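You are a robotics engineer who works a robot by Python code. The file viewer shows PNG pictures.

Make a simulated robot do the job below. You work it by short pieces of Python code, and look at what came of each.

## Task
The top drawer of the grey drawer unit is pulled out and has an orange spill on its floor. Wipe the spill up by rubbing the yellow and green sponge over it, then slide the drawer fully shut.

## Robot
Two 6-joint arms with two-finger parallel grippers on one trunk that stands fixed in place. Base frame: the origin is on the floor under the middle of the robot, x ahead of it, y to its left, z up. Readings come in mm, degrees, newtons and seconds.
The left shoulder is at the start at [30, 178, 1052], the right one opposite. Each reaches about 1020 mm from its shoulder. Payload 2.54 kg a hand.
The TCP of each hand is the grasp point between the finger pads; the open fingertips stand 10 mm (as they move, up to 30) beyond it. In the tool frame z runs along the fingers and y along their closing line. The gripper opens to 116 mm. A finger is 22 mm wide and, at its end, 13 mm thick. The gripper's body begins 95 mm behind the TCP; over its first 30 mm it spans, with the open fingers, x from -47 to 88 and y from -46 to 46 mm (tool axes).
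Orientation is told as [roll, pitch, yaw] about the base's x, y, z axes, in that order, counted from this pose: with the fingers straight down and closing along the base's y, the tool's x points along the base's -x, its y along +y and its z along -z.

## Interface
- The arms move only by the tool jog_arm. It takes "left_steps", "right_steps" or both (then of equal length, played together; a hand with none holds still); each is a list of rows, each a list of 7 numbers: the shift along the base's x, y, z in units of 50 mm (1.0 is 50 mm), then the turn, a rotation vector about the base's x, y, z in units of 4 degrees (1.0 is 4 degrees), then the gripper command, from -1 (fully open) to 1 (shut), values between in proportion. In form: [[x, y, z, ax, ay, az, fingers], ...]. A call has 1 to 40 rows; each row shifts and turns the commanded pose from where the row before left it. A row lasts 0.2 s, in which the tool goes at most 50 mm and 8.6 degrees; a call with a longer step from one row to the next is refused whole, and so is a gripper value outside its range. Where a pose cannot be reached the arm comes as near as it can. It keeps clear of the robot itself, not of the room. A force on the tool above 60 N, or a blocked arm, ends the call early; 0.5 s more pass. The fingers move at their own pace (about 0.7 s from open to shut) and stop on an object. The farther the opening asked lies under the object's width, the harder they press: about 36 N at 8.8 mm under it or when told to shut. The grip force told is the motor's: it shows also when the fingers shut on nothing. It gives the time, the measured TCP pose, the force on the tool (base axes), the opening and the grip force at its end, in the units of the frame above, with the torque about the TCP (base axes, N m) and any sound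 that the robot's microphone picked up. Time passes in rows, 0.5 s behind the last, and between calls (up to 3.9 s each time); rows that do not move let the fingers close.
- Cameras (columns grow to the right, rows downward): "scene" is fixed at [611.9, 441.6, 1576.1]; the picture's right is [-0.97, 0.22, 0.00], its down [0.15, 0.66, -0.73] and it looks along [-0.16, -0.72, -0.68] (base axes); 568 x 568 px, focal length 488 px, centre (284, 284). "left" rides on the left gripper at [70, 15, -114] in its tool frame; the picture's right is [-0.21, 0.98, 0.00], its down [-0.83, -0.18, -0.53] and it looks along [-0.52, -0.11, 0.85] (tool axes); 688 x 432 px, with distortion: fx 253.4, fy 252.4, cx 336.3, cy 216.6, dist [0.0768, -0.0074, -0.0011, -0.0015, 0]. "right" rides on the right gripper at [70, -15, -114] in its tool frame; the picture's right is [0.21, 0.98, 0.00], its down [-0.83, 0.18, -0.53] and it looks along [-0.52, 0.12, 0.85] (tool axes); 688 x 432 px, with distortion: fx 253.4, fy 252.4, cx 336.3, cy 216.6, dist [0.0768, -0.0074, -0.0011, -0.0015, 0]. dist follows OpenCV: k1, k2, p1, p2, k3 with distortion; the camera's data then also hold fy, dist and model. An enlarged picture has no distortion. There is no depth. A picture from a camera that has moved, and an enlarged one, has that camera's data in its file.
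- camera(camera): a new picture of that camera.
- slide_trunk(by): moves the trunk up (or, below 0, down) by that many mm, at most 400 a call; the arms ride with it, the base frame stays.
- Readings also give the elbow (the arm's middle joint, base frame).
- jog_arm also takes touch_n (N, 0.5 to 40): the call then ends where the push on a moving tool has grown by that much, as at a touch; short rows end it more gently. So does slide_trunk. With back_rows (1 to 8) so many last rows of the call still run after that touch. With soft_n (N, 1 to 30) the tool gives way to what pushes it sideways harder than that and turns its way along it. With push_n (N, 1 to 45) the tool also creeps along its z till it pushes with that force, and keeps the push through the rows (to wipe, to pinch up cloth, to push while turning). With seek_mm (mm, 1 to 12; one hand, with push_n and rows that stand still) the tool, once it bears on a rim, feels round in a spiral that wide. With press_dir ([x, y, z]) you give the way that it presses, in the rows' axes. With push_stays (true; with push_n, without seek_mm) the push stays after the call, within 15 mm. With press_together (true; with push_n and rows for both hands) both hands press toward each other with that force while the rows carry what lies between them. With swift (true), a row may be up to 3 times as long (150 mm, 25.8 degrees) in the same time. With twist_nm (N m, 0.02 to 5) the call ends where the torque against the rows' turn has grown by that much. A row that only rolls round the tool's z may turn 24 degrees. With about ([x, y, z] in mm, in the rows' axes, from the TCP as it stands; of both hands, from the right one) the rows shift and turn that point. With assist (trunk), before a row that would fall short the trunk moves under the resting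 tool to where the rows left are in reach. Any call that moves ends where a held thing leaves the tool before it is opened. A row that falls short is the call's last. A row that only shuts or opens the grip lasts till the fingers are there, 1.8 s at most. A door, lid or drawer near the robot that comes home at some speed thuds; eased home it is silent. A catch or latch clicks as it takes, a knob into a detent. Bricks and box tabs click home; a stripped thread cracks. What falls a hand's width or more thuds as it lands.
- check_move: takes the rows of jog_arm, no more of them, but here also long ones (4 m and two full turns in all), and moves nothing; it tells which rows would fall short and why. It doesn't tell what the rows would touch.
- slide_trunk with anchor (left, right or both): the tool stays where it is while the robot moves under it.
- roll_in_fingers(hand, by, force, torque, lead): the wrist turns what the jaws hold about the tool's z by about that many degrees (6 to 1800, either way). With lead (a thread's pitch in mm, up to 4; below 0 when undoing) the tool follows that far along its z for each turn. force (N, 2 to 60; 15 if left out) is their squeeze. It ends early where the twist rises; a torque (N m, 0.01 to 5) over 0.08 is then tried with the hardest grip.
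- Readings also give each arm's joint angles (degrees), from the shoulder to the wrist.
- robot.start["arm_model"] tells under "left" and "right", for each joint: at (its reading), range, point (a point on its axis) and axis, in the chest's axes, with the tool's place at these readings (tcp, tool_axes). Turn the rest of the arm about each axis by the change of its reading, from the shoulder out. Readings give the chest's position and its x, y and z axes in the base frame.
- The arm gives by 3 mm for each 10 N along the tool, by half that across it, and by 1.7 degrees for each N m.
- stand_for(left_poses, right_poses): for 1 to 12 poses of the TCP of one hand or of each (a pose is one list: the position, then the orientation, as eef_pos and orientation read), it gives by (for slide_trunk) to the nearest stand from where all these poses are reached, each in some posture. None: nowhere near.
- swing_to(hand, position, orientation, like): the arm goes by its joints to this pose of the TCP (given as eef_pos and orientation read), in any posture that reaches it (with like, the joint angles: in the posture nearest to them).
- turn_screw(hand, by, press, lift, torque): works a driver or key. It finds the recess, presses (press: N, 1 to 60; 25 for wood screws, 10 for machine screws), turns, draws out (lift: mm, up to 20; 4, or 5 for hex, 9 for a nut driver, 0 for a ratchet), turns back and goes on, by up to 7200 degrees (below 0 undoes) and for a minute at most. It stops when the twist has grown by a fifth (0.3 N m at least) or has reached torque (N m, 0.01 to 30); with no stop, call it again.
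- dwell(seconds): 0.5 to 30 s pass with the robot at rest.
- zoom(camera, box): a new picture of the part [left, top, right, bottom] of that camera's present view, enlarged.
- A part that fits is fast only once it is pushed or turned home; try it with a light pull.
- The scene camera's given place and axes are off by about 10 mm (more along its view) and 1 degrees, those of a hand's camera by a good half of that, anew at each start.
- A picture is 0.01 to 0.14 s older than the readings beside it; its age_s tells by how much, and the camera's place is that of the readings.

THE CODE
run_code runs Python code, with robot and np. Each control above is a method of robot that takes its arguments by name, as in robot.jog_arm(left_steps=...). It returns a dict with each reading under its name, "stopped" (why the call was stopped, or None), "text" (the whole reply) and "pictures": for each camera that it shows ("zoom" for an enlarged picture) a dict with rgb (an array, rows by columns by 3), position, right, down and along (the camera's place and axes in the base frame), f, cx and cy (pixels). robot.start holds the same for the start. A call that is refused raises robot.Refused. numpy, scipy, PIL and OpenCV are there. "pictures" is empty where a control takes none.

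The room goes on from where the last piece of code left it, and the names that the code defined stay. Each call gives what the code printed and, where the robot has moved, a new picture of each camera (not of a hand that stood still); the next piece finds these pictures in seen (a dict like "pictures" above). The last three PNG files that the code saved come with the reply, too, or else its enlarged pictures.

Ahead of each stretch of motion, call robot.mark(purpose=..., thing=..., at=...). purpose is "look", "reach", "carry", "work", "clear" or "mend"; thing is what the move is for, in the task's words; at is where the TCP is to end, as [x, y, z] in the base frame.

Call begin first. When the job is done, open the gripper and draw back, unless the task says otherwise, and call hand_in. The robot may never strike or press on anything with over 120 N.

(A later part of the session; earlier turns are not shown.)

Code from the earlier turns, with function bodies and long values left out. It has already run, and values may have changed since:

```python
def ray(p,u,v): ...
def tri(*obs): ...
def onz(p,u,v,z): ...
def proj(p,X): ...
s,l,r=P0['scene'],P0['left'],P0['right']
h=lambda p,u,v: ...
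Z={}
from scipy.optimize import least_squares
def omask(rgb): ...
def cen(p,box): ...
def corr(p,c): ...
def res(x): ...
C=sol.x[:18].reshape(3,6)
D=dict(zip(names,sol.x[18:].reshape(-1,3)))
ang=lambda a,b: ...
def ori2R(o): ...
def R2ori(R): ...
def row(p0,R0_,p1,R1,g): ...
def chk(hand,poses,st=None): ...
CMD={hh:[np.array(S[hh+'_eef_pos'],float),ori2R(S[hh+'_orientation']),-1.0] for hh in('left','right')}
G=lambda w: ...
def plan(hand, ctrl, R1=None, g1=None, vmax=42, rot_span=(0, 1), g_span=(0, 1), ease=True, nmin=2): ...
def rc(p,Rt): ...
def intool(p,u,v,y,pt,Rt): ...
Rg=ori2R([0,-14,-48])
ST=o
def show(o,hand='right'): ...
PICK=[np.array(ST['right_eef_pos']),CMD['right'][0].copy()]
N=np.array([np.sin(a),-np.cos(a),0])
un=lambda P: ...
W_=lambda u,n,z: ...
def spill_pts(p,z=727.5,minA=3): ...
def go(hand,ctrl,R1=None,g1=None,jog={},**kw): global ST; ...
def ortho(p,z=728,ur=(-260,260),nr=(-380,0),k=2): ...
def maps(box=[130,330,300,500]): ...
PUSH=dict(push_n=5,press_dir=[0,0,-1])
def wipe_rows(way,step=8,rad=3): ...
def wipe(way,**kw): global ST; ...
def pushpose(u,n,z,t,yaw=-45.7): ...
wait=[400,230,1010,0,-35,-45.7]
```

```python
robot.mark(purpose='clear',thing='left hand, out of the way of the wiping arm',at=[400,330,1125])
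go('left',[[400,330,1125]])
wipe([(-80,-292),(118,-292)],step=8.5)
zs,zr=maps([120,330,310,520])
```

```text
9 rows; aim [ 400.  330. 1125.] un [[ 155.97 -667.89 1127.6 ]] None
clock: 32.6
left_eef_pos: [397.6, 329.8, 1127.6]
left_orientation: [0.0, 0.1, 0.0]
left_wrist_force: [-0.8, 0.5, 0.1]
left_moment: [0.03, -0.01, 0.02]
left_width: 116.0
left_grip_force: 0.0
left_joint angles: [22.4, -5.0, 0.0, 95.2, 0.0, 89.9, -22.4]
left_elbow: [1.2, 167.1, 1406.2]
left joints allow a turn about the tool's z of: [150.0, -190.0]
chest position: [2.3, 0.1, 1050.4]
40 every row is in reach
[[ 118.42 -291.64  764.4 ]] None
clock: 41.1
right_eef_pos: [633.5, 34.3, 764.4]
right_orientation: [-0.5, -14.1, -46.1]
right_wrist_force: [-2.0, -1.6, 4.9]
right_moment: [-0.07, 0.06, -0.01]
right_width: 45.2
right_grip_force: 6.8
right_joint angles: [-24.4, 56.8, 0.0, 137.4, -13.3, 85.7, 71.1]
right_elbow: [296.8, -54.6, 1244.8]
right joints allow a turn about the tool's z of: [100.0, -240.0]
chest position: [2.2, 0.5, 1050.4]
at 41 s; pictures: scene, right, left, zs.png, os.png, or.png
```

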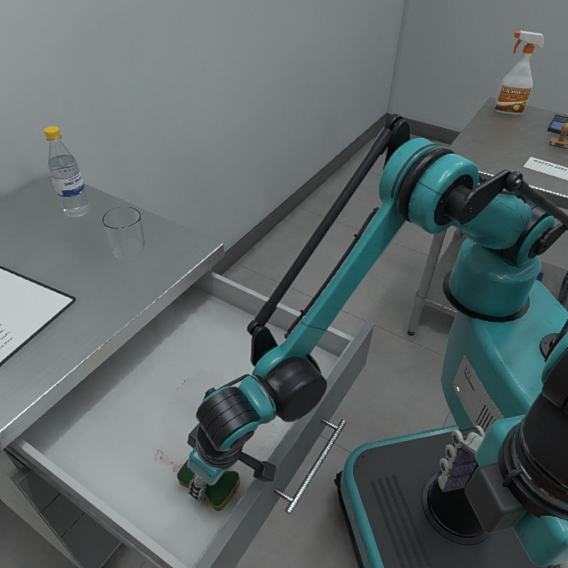

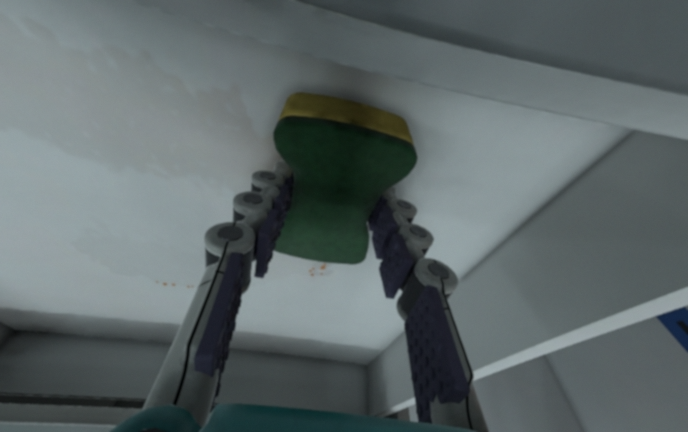

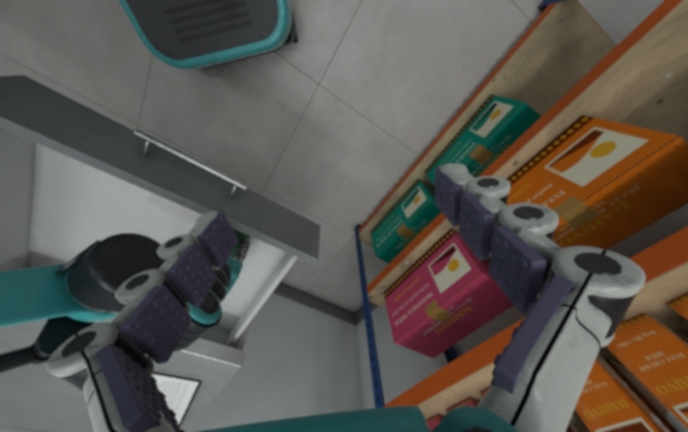

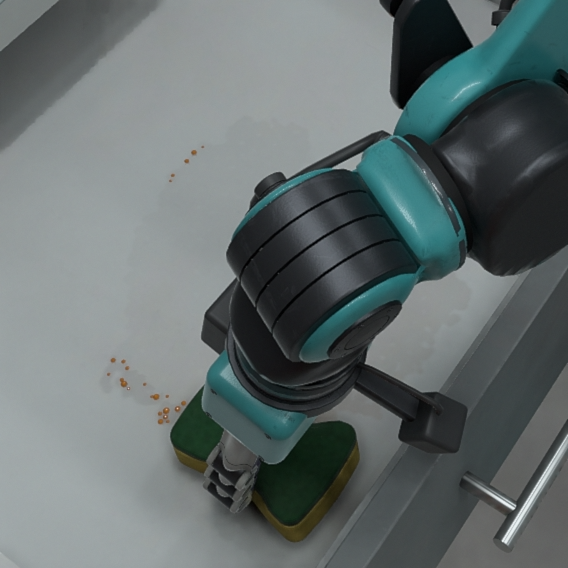

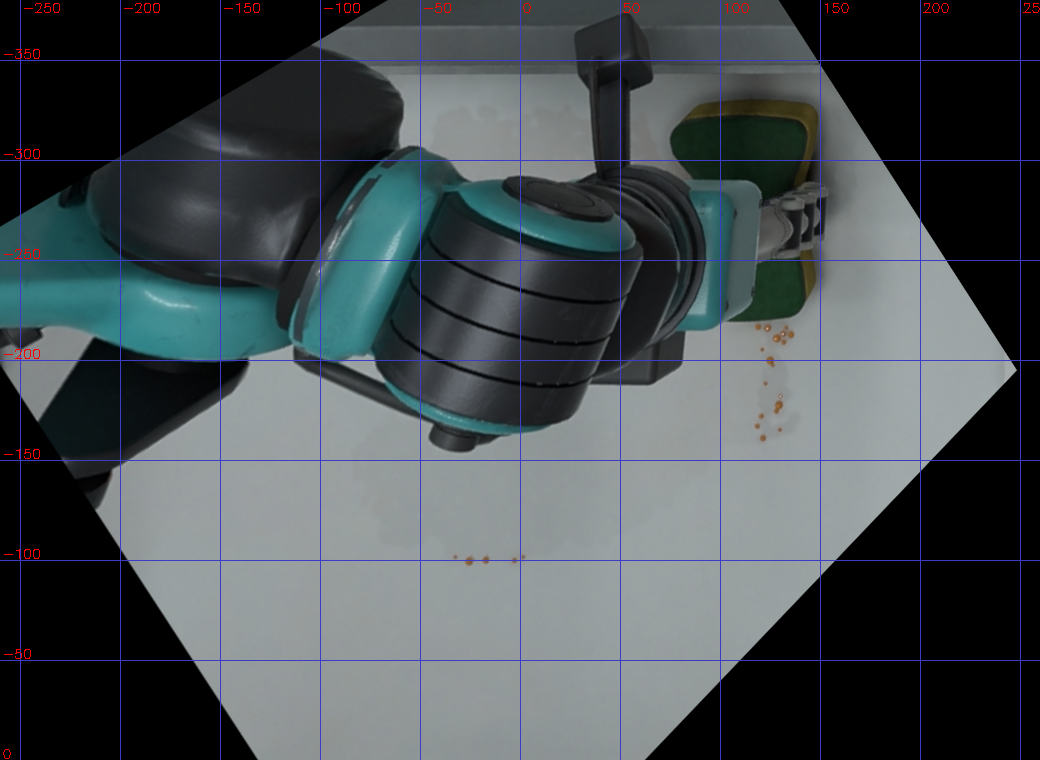

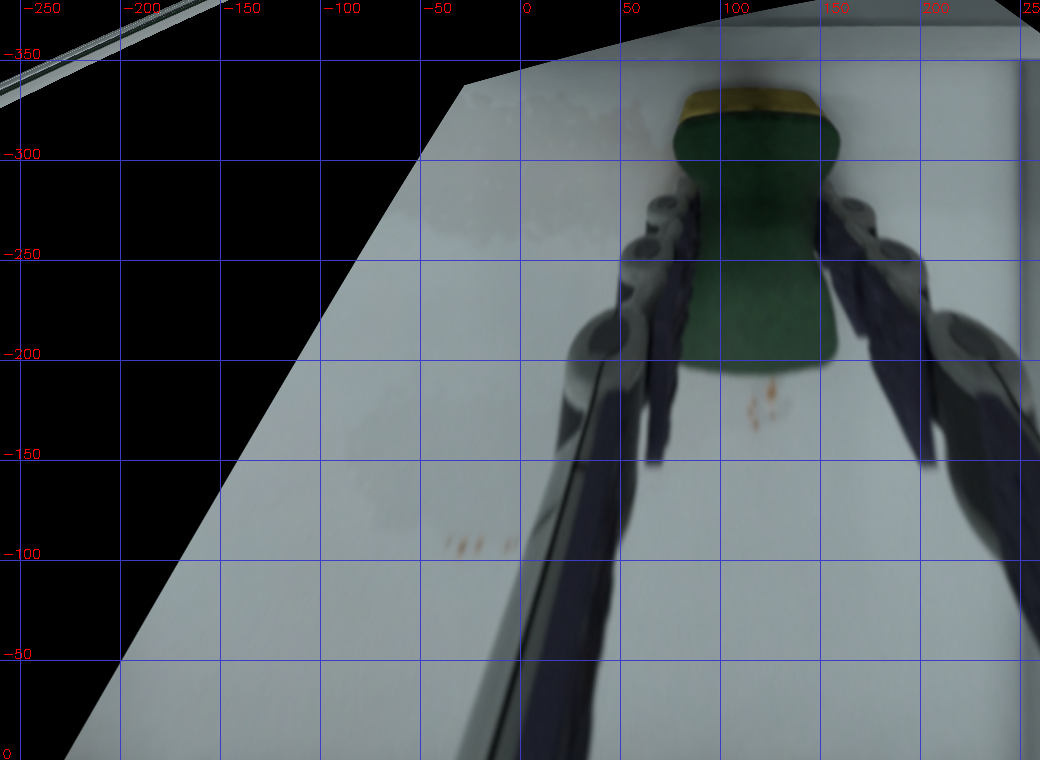

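```python
wipe([(128,-270),(128,-170),(60,-135),(-55,-133)],step=8.5)
zs,zr=maps([120,330,310,520])
```

```text
38 every row is in reach
[[ -52.39 -132.35  764.  ]] None
clock: 49.2
right_eef_pos: [622.5, -199.0, 764.0]
right_orientation: [0.1, -14.0, -46.2]
right_wrist_force: [1.9, 1.8, 4.4]
right_moment: [0.05, -0.08, 0.01]
right_width: 45.2
right_grip_force: 7.5
right_joint angles: [-2.1, 50.1, 0.0, 146.9, -10.4, 80.5, 49.1]
right_elbow: [302.1, -168.0, 1277.5]
right joints allow a turn about the tool's z of: [120.0, -220.0]
chest position: [2.3, 0.1, 1050.4]
at 49 s; pictures: scene, right, zs.png, os.png, or.png
```

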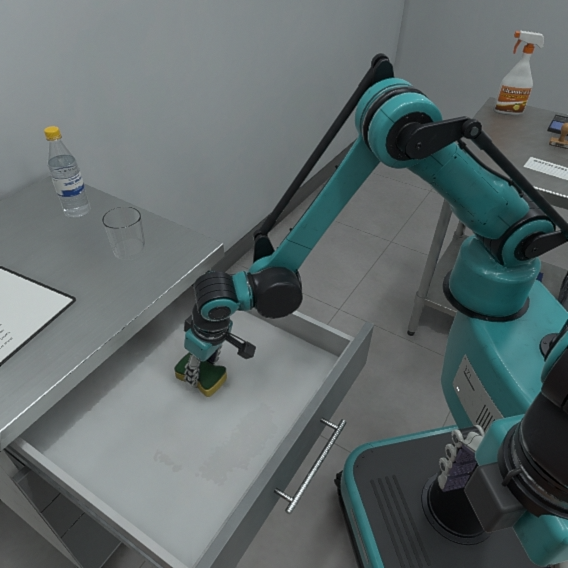

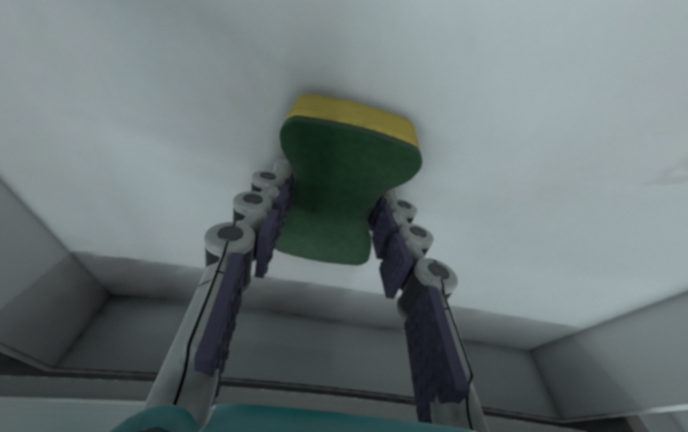

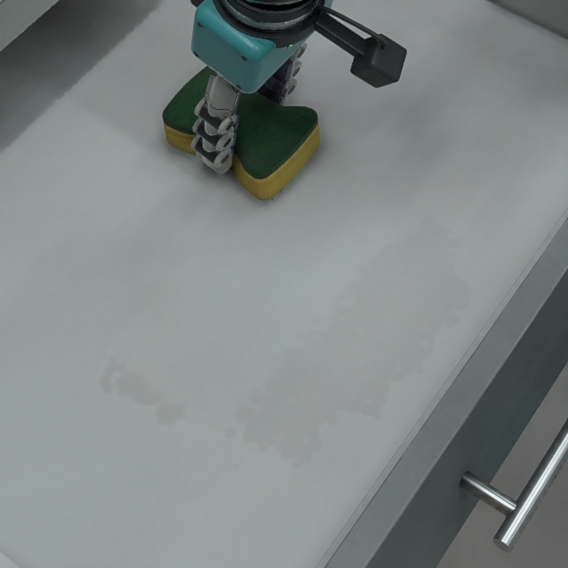

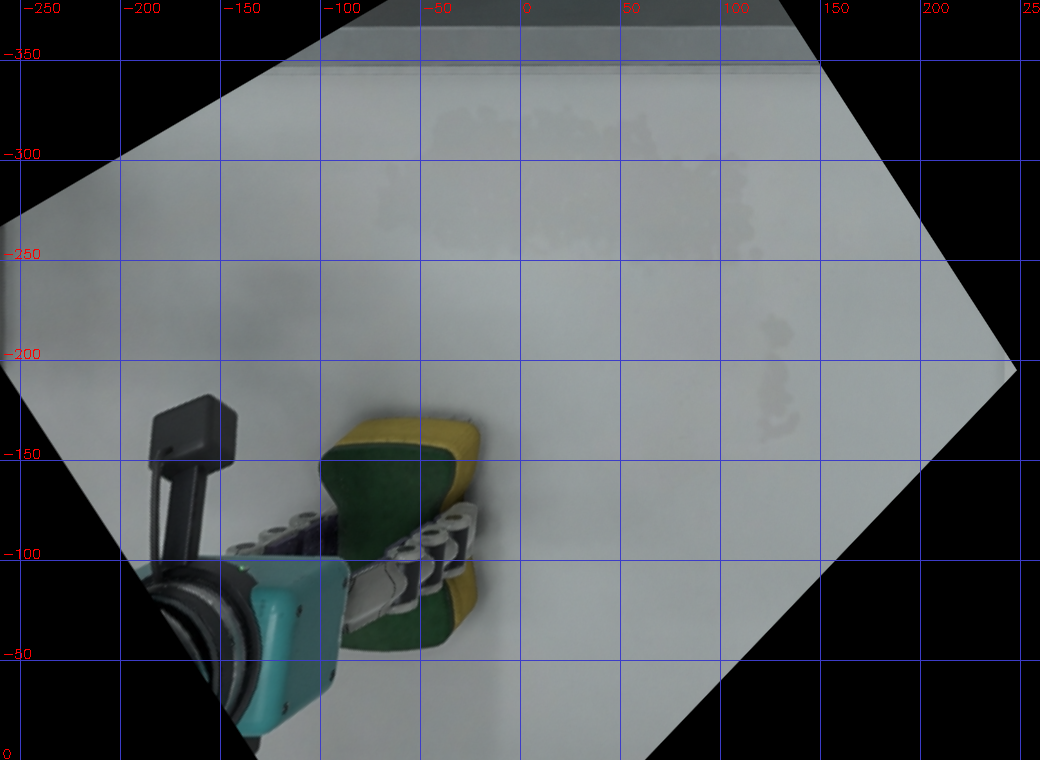

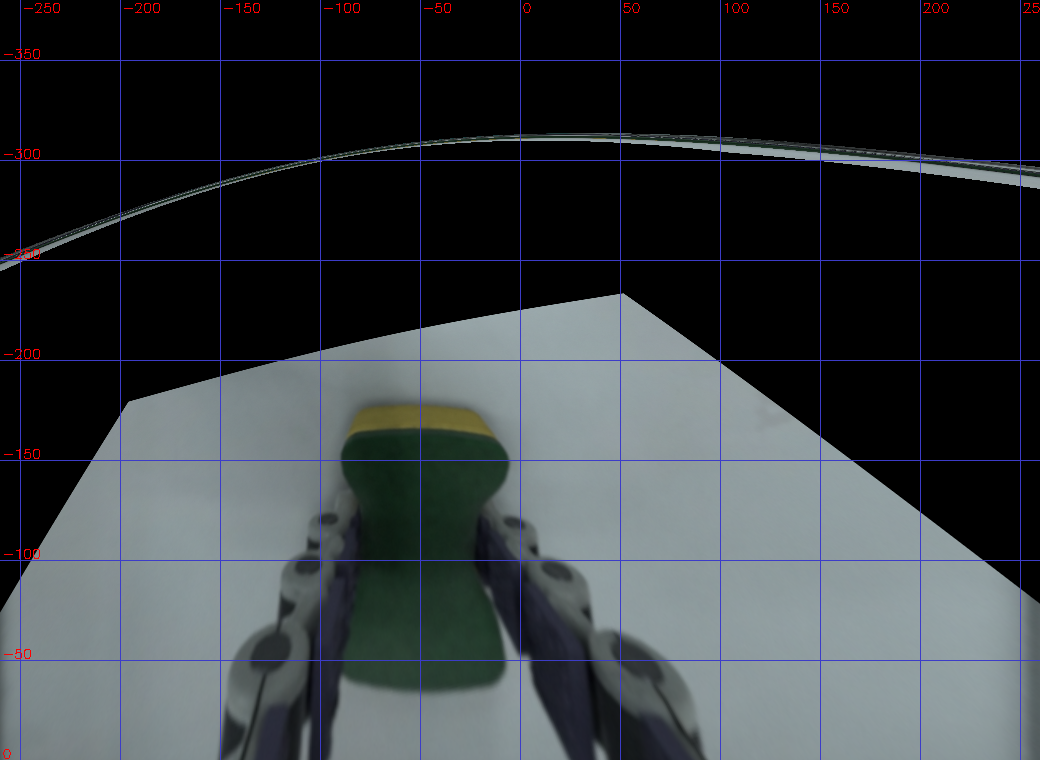

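```python
place=PICK[0]-2*N
ctrl=[CMD['right'][0]+[0,0,200]-15*N,CMD['right'][0]+[0,0,215],place+[0,0,70],place+[0,0,9]]
rows,end,pts=plan('right',ctrl,Rg,vmax=38);qq=un(pts);print(qq)
ok=all(z>930 for u,n,z in qq[:-3] if n>-80);c=robot.check_move(right_steps=rows)['text'];print(ok,c)
if ok and 'every' in c:
    robot.mark(purpose='carry',thing='yellow and green sponge',at=(place-[0,0,3]).tolist())
    go('right',ctrl,Rg,vmax=38)
    robot.zoom(camera='scene',box=[110,270,310,470])
    robot.zoom(camera='scene',box=[90,368,290,568])
    robot.zoom(camera='scene',box=[50,240,145,335])
```

```text
[[ -55.   -133.    764.  ]
 [ -55.   -133.54  771.36]
 [ -54.99 -135.02  793.45]
 [ -54.84 -136.57  830.3 ]
 [ -54.26 -135.65  867.17]
 [ -52.56 -129.21  903.37]
 [ -48.46 -111.55  935.14]
 [ -41.58  -81.42  954.68]
 [ -33.5   -46.3   962.07]
 [ -25.16  -10.41  961.71]
 [ -16.87   24.9   955.21]
 [  -9.1    57.65  940.54]
 [  -5.87   71.12  923.75]
 [  -5.6    72.27  916.5 ]]
True every row is in reach
13 rows; aim [ 798.9  -312.77  916.5 ] un [[ -4.25  74.47 915.3 ]] None
clock: 52.4
right_eef_pos: [801.4, -313.4, 915.3]
right_orientation: [-0.1, -14.0, -48.1]
right_wrist_force: [-0.3, -0.3, -0.1]
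right_moment: [0.05, -0.05, -0.01]
right_width: 44.7
right_grip_force: 6.3
right_joint angles: [7.1, 62.5, 0.0, 100.3, -9.3, 79.5, 42.0]
right_elbow: [343.3, -216.3, 1214.2]
right joints allow a turn about the tool's z of: [130.0, -210.0]
chest position: [3.3, 0.3, 1049.8]
at 52 s; pictures: scene, right, 107_zoom.png, 108_zoom.png, 109_zoom.png
```

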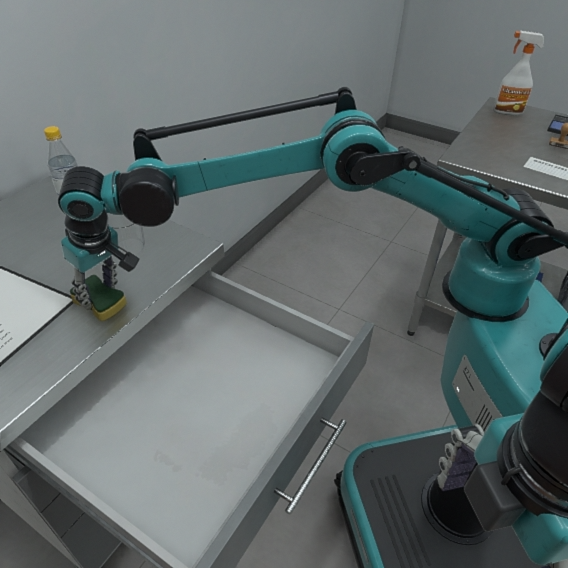

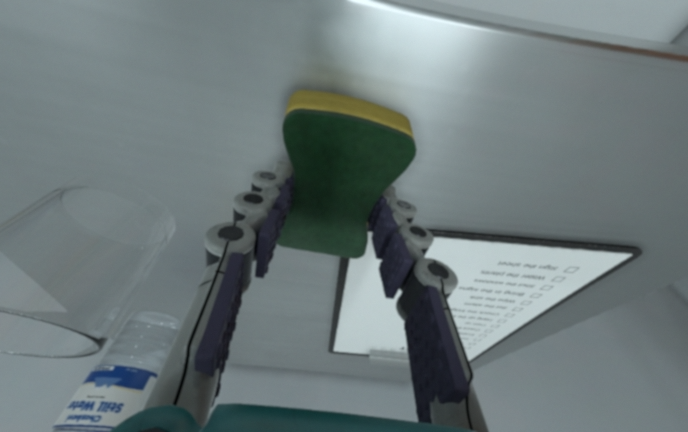

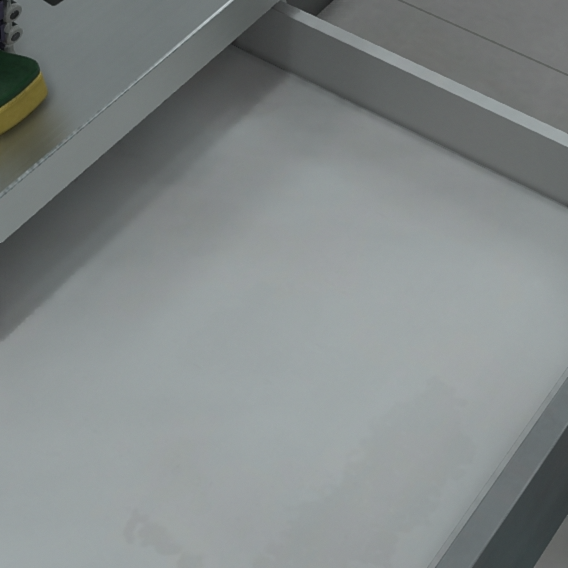

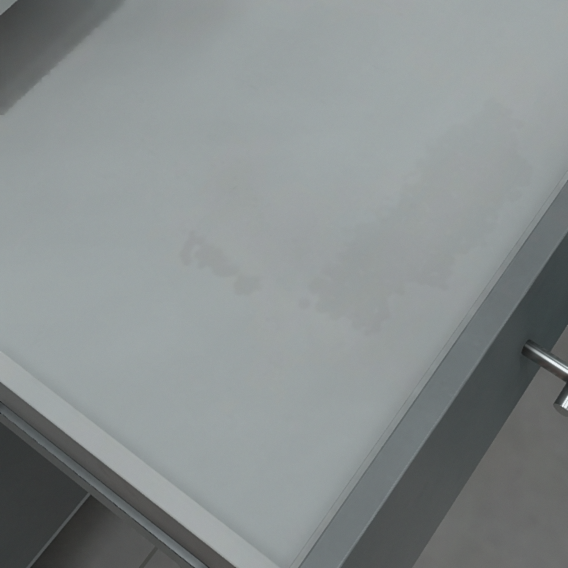

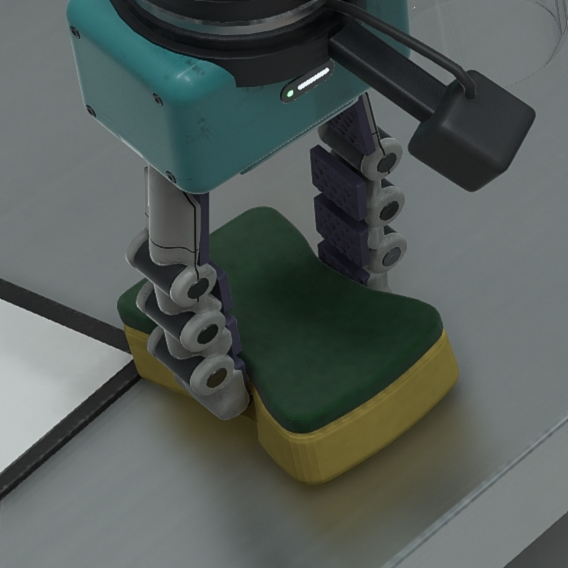

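```python
go('right',[CMD['right'][0]-[0,0,9]],vmax=4)
robot.mark(purpose='clear',thing='yellow and green sponge',at=CMD['right'][0].tolist())
o=robot.jog_arm(right_steps=[[0,0,0,0,0,0,G(88)]]);ST=o;CMD['right'][2]=G(88);show(o)
pp=pushpose(-30,-465,746,22);Rp=ori2R(pp[3:]);pre=np.array(pp[:3])
ctrl=[CMD['right'][0]-110*Rg[:,2],pre+[0,0,200]-10*N,pre+[0,0,160]-5*N,pre]
kw=dict(g_span=(.25,.7),rot_span=(.15,.9))
rows,end,pts=plan('right',ctrl,Rp,G(16),**kw);print(un(pts));print(robot.check_move(right_steps=rows)['text'])
```

```text
4 rows; aim [ 798.9  -312.77  907.5 ] un [[ -5.11  73.35 908.6 ]] None
clock: 53.6
right_eef_pos: [800.0, -313.2, 908.6]
right_orientation: [-0.1, -14.1, -48.1]
right_wrist_force: [0.6, 0.3, 3.8]
right_moment: [-0.04, -0.02, 0.0]
right_width: 45.3
right_grip_force: 7.4
right_joint angles: [7.1, 62.7, 0.0, 101.4, -9.3, 79.4, 42.0]
right_elbow: [344.6, -217.3, 1214.3]
right joints allow a turn about the tool's z of: [130.0, -210.0]
chest position: [2.9, 0.4, 1049.8]
clock: 55.1
right_eef_pos: [800.5, -311.2, 908.6]
right_orientation: [-0.2, -13.9, -48.1]
right_wrist_force: [0.2, -0.9, 0.9]
right_mean force: [0.14, -0.31, 0.65]
right_moment: [-0.01, 0.0, 0.0]
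right_width: 88.5
right_grip_force: 0.2
right_joint angles: [7.0, 62.7, 0.0, 101.3, -9.3, 79.6, 42.0]
right_elbow: [344.6, -217.3, 1214.3]
right joints allow a turn about the tool's z of: [130.0, -210.0]
chest position: [3.3, 0.3, 1049.8]
[[  -5.6    72.27  907.5 ]
 [  -5.57   69.24  915.19]
 [  -5.99   52.01  932.79]
 [  -7.36   14.32  949.66]
 [  -9.01  -25.93  959.29]
 [ -10.76  -66.93  965.08]
 [ -12.57 -108.21  968.31]
 [ -14.43 -149.6   969.51]
 [ -16.31 -191.    968.95]
 [ -18.21 -232.34  966.67]
 [ -20.12 -273.53  962.55]
 [ -22.04 -314.45  956.28]
 [ -23.95 -354.84  947.21]
 [ -25.82 -394.09  934.1 ]
 [ -27.59 -430.5   914.56]
 [ -29.02 -459.19  885.04]
 [ -29.77 -473.43  846.41]
 [ -29.98 -476.25  805.11]
 [ -30.   -475.75  780.25]
 [ -30.   -475.49  771.96]]
every row is in reach
at 55 s; pictures: scene, right
```

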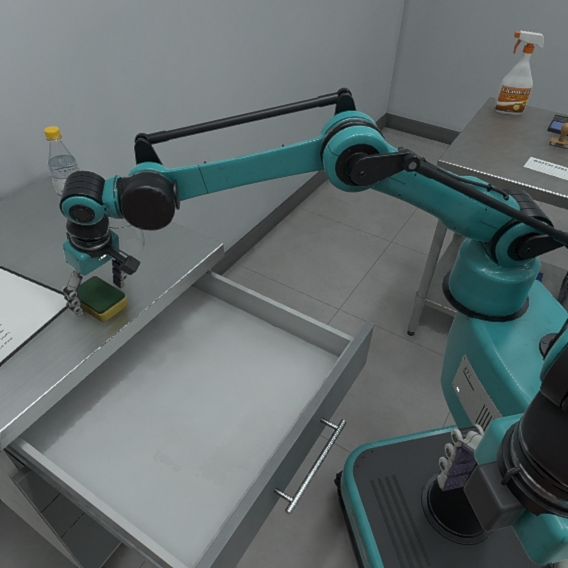

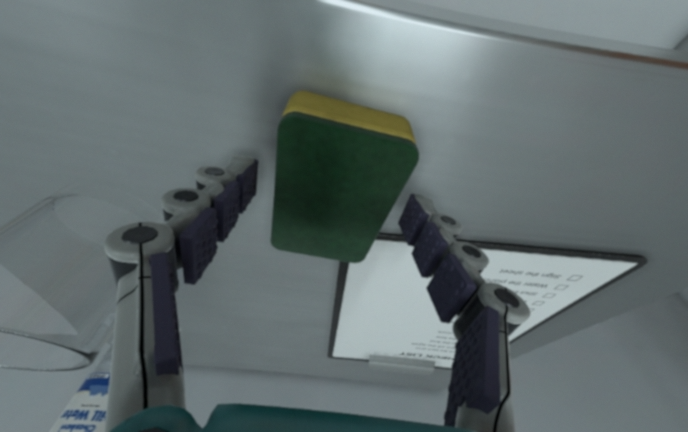

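```python
robot.mark(purpose='reach',thing='top drawer handle',at=pre.tolist())
go('right',ctrl,Rp,G(16),**kw)
Z['s6']=robot.zoom(camera='scene',box=[250,380,390,520])['pictures']['zoom']
Z['l6']=robot.zoom(camera='left',box=[90,80,290,205])['pictures']['zoom']
```

```text
19 rows; aim [398.87  62.22 771.96] un [[ -30.13 -474.89  770.  ]] None
clock: 60.1
right_eef_pos: [399.2, 61.7, 770.0]
right_orientation: [0.2, -22.1, -45.9]
right_wrist_force: [-0.3, -1.0, 0.7]
right_moment: [0.01, 0.02, 0.01]
right_width: 15.5
right_grip_force: 0.1
right_joint angles: [-45.0, 42.4, 0.0, 163.8, -22.1, 90.1, 90.9]
right_elbow: [195.7, -10.2, 1313.1]
right joints allow a turn about the tool's z of: [80.0, -260.0]
chest position: [1.4, 0.8, 1049.6]
at 60 s; pictures: scene, right, 116_zoom.png, 117_zoom.png
```

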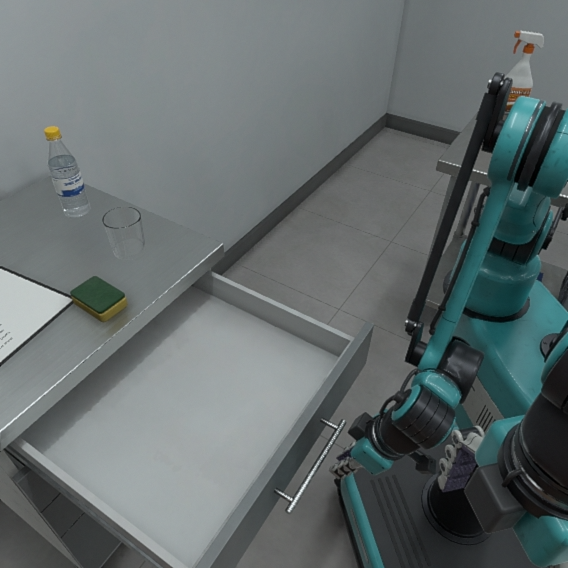

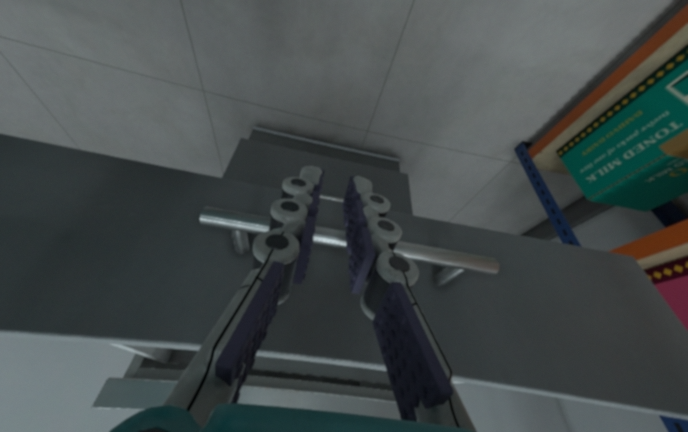

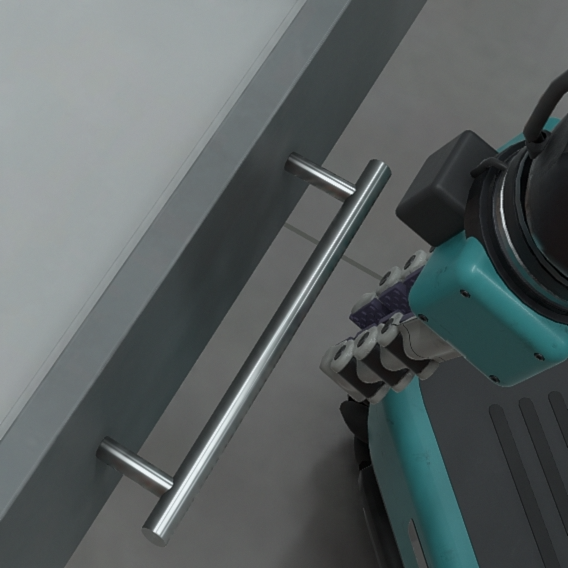

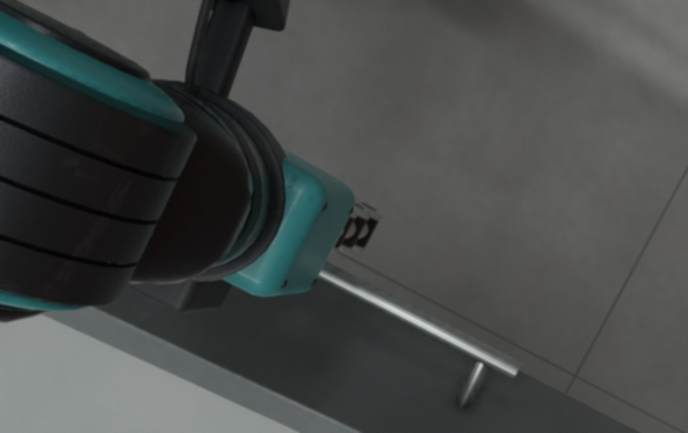

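```python
q=rc(seen['right'],ori2R(ST['right_orientation']))
hR=tri((q,200,215),(corr(Z['sh'],C[0]),444,99),(corr(Z['rh'],C[2]),451,105));hL=tri((q,498,267),(corr(Z['sh'],C[0]),179,532),(corr(Z['lh'],C[1]),418,229))
print(un(np.array([hR[0],hL[0]])),hR[1],hL[1])
assert abs(hR[0][2]-760)<7 and abs(hL[0][2]-760)<7
steps=[4,6,6,6,6,8,11,14]+[16]*15+[14,12,10,8,6,4]
print(sum(steps))
rows=[[*(N*d/50).tolist(),0,0,0,G(16)] for d in steps]
c=robot.check_move(right_steps=rows+[[*(N*1.6).tolist(),0,0,0,G(16)]])['text'];print(c)
assert 'every' in c
robot.mark(purpose='work',thing='top drawer',at=W_(-30,-55,771).tolist())
o=robot.jog_arm(right_steps=rows);ST=o;CMD['right'][0]=CMD['right'][0]+N*sum(steps);print(un(np.array(o['right_eef_pos'])));show(o)
```

```text
[[-106.19 -431.89  759.5 ]
 [  96.69 -432.17  758.7 ]] [5.6, 1.9, 4.0] [1.5, 0.8, 0.8]
355
every row is in reach
[[ -28.48 -119.78  769.  ]]
clock: 66.4
right_eef_pos: [648.4, -191.3, 769.0]
right_orientation: [0.1, -21.6, -45.7]
right_wrist_force: [-0.3, 5.7, -1.5]
right_moment: [0.1, 0.05, 0.13]
right_width: 15.9
right_grip_force: 1.8
right_joint angles: [-5.1, 51.3, 0.0, 146.7, -17.0, 76.1, 52.9]
right_elbow: [304.4, -154.4, 1272.0]
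right joints allow a turn about the tool's z of: [120.0, -220.0]
chest position: [3.5, 1.1, 1050.3]
at 66 s; pictures: scene, right
```

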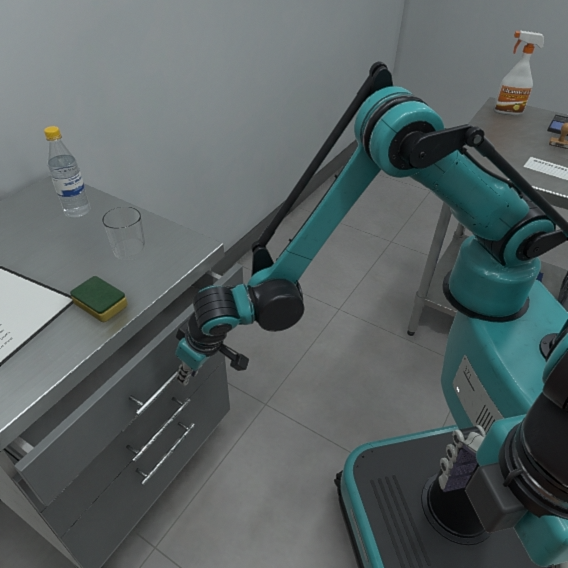

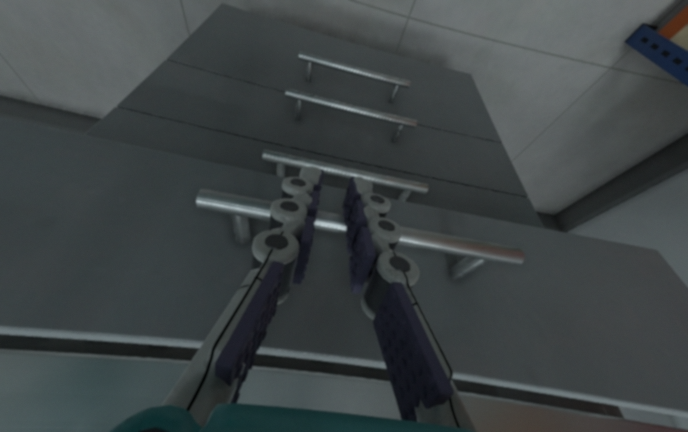

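```python
q=rc(seen['right'],ori2R(ST['right_orientation']))
def hbar(q,a,b):
    def f(x):return np.r_[proj(q,W_(x[0]-100,x[1],x[2]))[0]-a,proj(q,W_(x[0]+100,x[1],x[2]))[0]-b]
    s_=least_squares(f,[0,-50,600]);return s_.x,s_.fun
for a_,b_ in[((197,199),(523,257)),((263,156),(428,189)),((286,93),(417,123)),((298,56),(410,84))]:print(hbar(q,a_,b_))
Z['s7']=robot.zoom(camera='scene',box=[110,340,260,490])['pictures']['zoom']
```

```text
(array([  -2.78, -101.89,  763.3 ]), array([ 0.1 , -0.57, -0.12,  0.66]))
(array([ -1.74, -17.31, 628.69]), array([ 0.13, -0.61, -0.13,  0.67]))
(array([ -0.96, -17.51, 492.06]), array([ 0.22, -0.85, -0.21,  0.92]))
(array([ -1.93, -17.75, 375.95]), array([ 0.22, -0.78, -0.21,  0.84]))
at 66 s; pictures: 122_zoom.png
```

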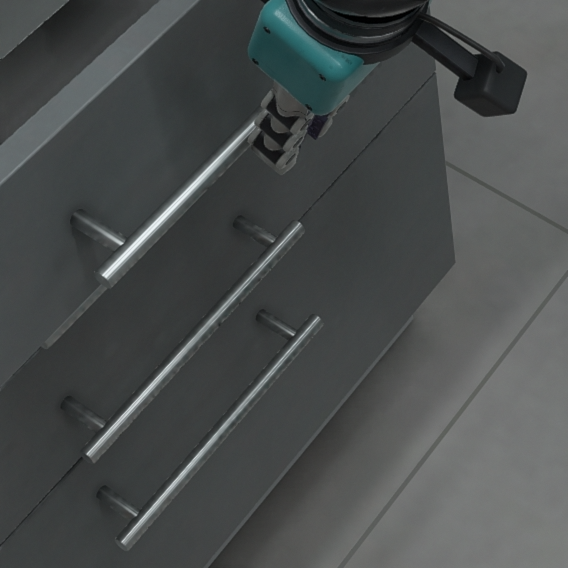

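```python
steps=[5]*15+[3,3]+[2]*6
rows=[[*(N*d/50).tolist(),0,0,0,G(16)] for d in steps]
c=robot.check_move(right_steps=rows)['text'];print(c);assert 'every' in c
robot.mark(purpose='work',thing='top drawer',at=W_(-29,-36,769).tolist())
o=robot.jog_arm(right_steps=rows,touch_n=12);ST=o;CMD['right'][0]=np.array(o['right_eef_pos']);print(un(np.array(o['right_eef_pos'])));show(o)
Z['s8']=robot.zoom(camera='scene',box=[0,400,160,560])['pictures']['zoom']
```

```text
every row is in reach
[[-29.14 -35.05 770.  ]]
clock: 71.1
right_eef_pos: [707.1, -252.4, 770.0]
right_orientation: [0.1, -21.8, -45.8]
right_wrist_force: [-3.2, 1.6, -1.1]
right_moment: [0.01, 0.07, -0.01]
right_width: 16.0
right_grip_force: 0.2
right_joint angles: [0.9, 56.6, 0.0, 138.8, -15.7, 74.5, 47.1]
right_elbow: [325.6, -183.0, 1246.8]
right joints allow a turn about the tool's z of: [120.0, -220.0]
chest position: [3.3, 1.2, 1050.4]
heard: click
stopped in row 21 (right hand): the force on the tool changed by as much as was asked; the commanded pose now lies on the row's line, as far along as the tool got
at 71 s; pictures: scene, right, 125_zoom.png
```

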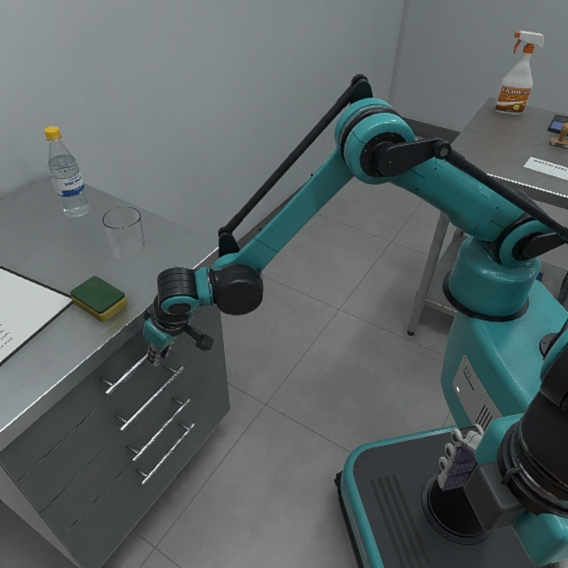

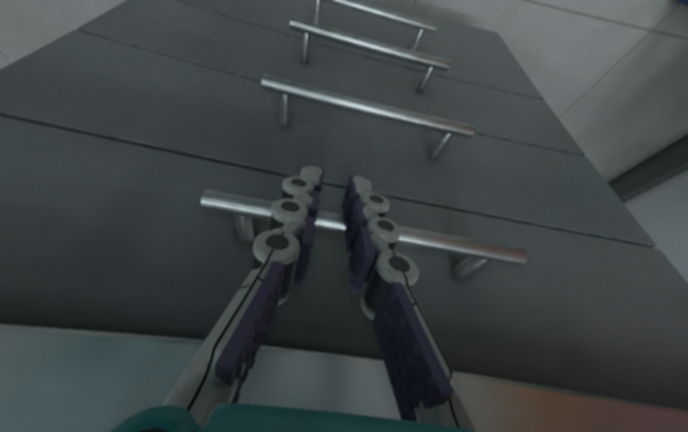

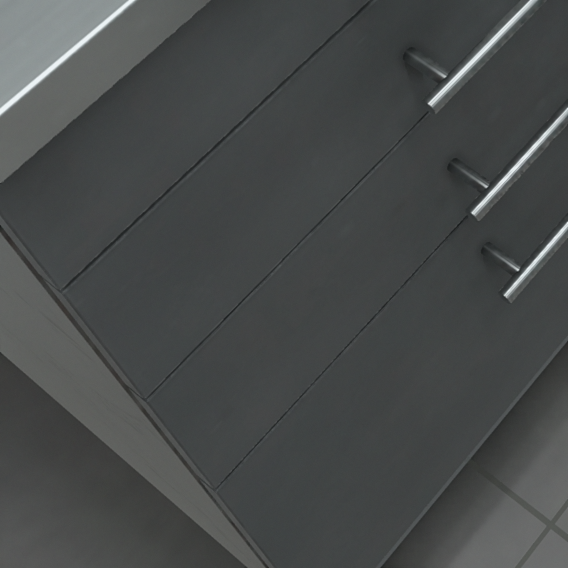

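```python
e=CMD['right'][0]-170*N+[0,0,110]
robot.mark(purpose='clear',thing='top drawer',at=e.tolist())
go('right',[CMD['right'][0]-90*N+[0,0,15],e],None,-1.0,g_span=(.15,.9))
q=rc(ST['pictures']['right'],ori2R(ST['right_orientation'])) if 'right' in ST['pictures'] else None
robot.zoom(camera='scene',box=[0,430,95,525])
robot.zoom(camera='scene',box=[0,110,240,350])
```

```text
8 rows; aim [ 588.37 -130.73  880.  ] un [[ -29.72 -204.27  877.2 ]] None
clock: 73.2
right_eef_pos: [588.5, -131.7, 877.2]
right_orientation: [-0.2, -22.2, -45.6]
right_wrist_force: [-0.2, 0.2, -0.4]
right_moment: [0.01, 0.0, 0.02]
right_width: 115.6
right_grip_force: 0.0
right_joint angles: [-12.9, 31.9, 0.0, 138.4, -19.3, 78.6, 60.4]
right_elbow: [213.2, -134.6, 1347.6]
right joints allow a turn about the tool's z of: [110.0, -230.0]
chest position: [2.8, 1.7, 1050.3]
at 73 s; pictures: scene, right, 128_zoom.png, 129_zoom.png
```

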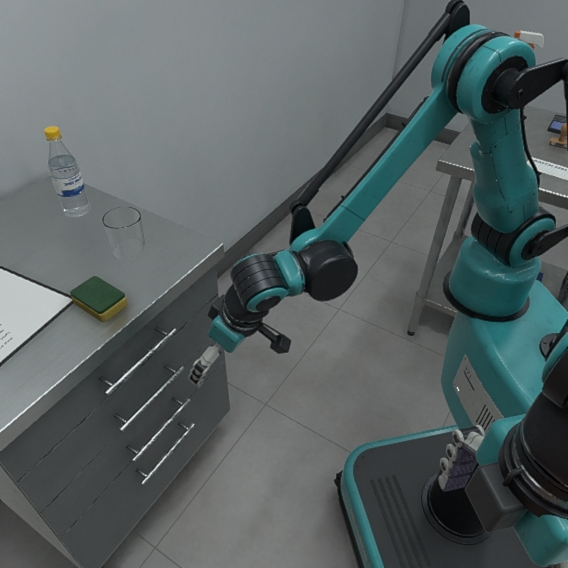

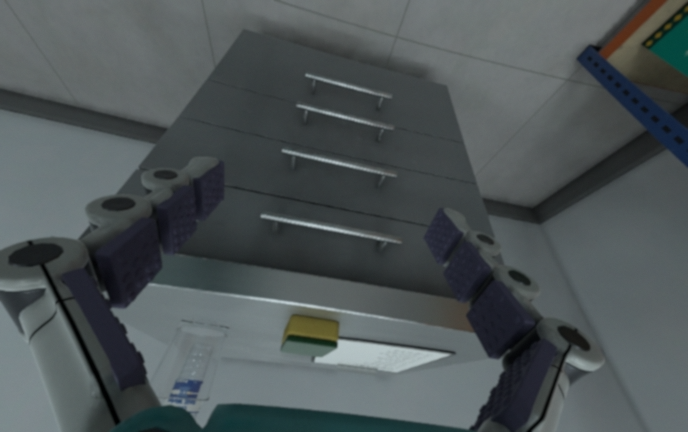

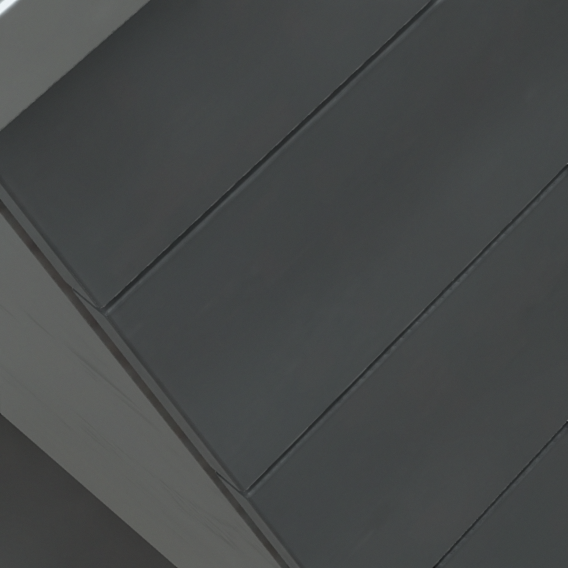

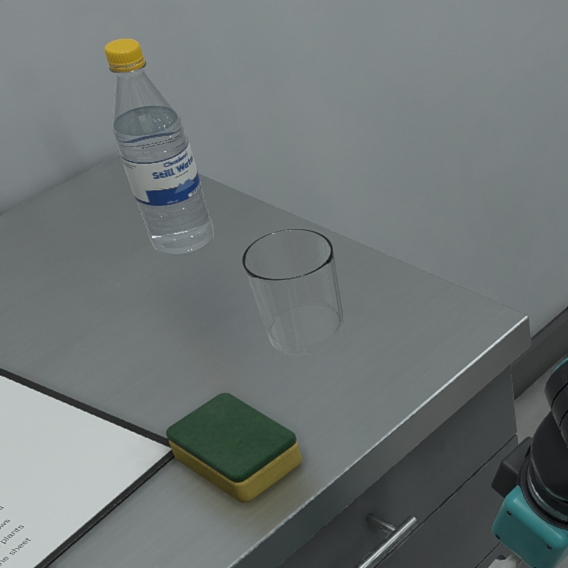

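Request:
hand_in()

```text
Handed in.
```

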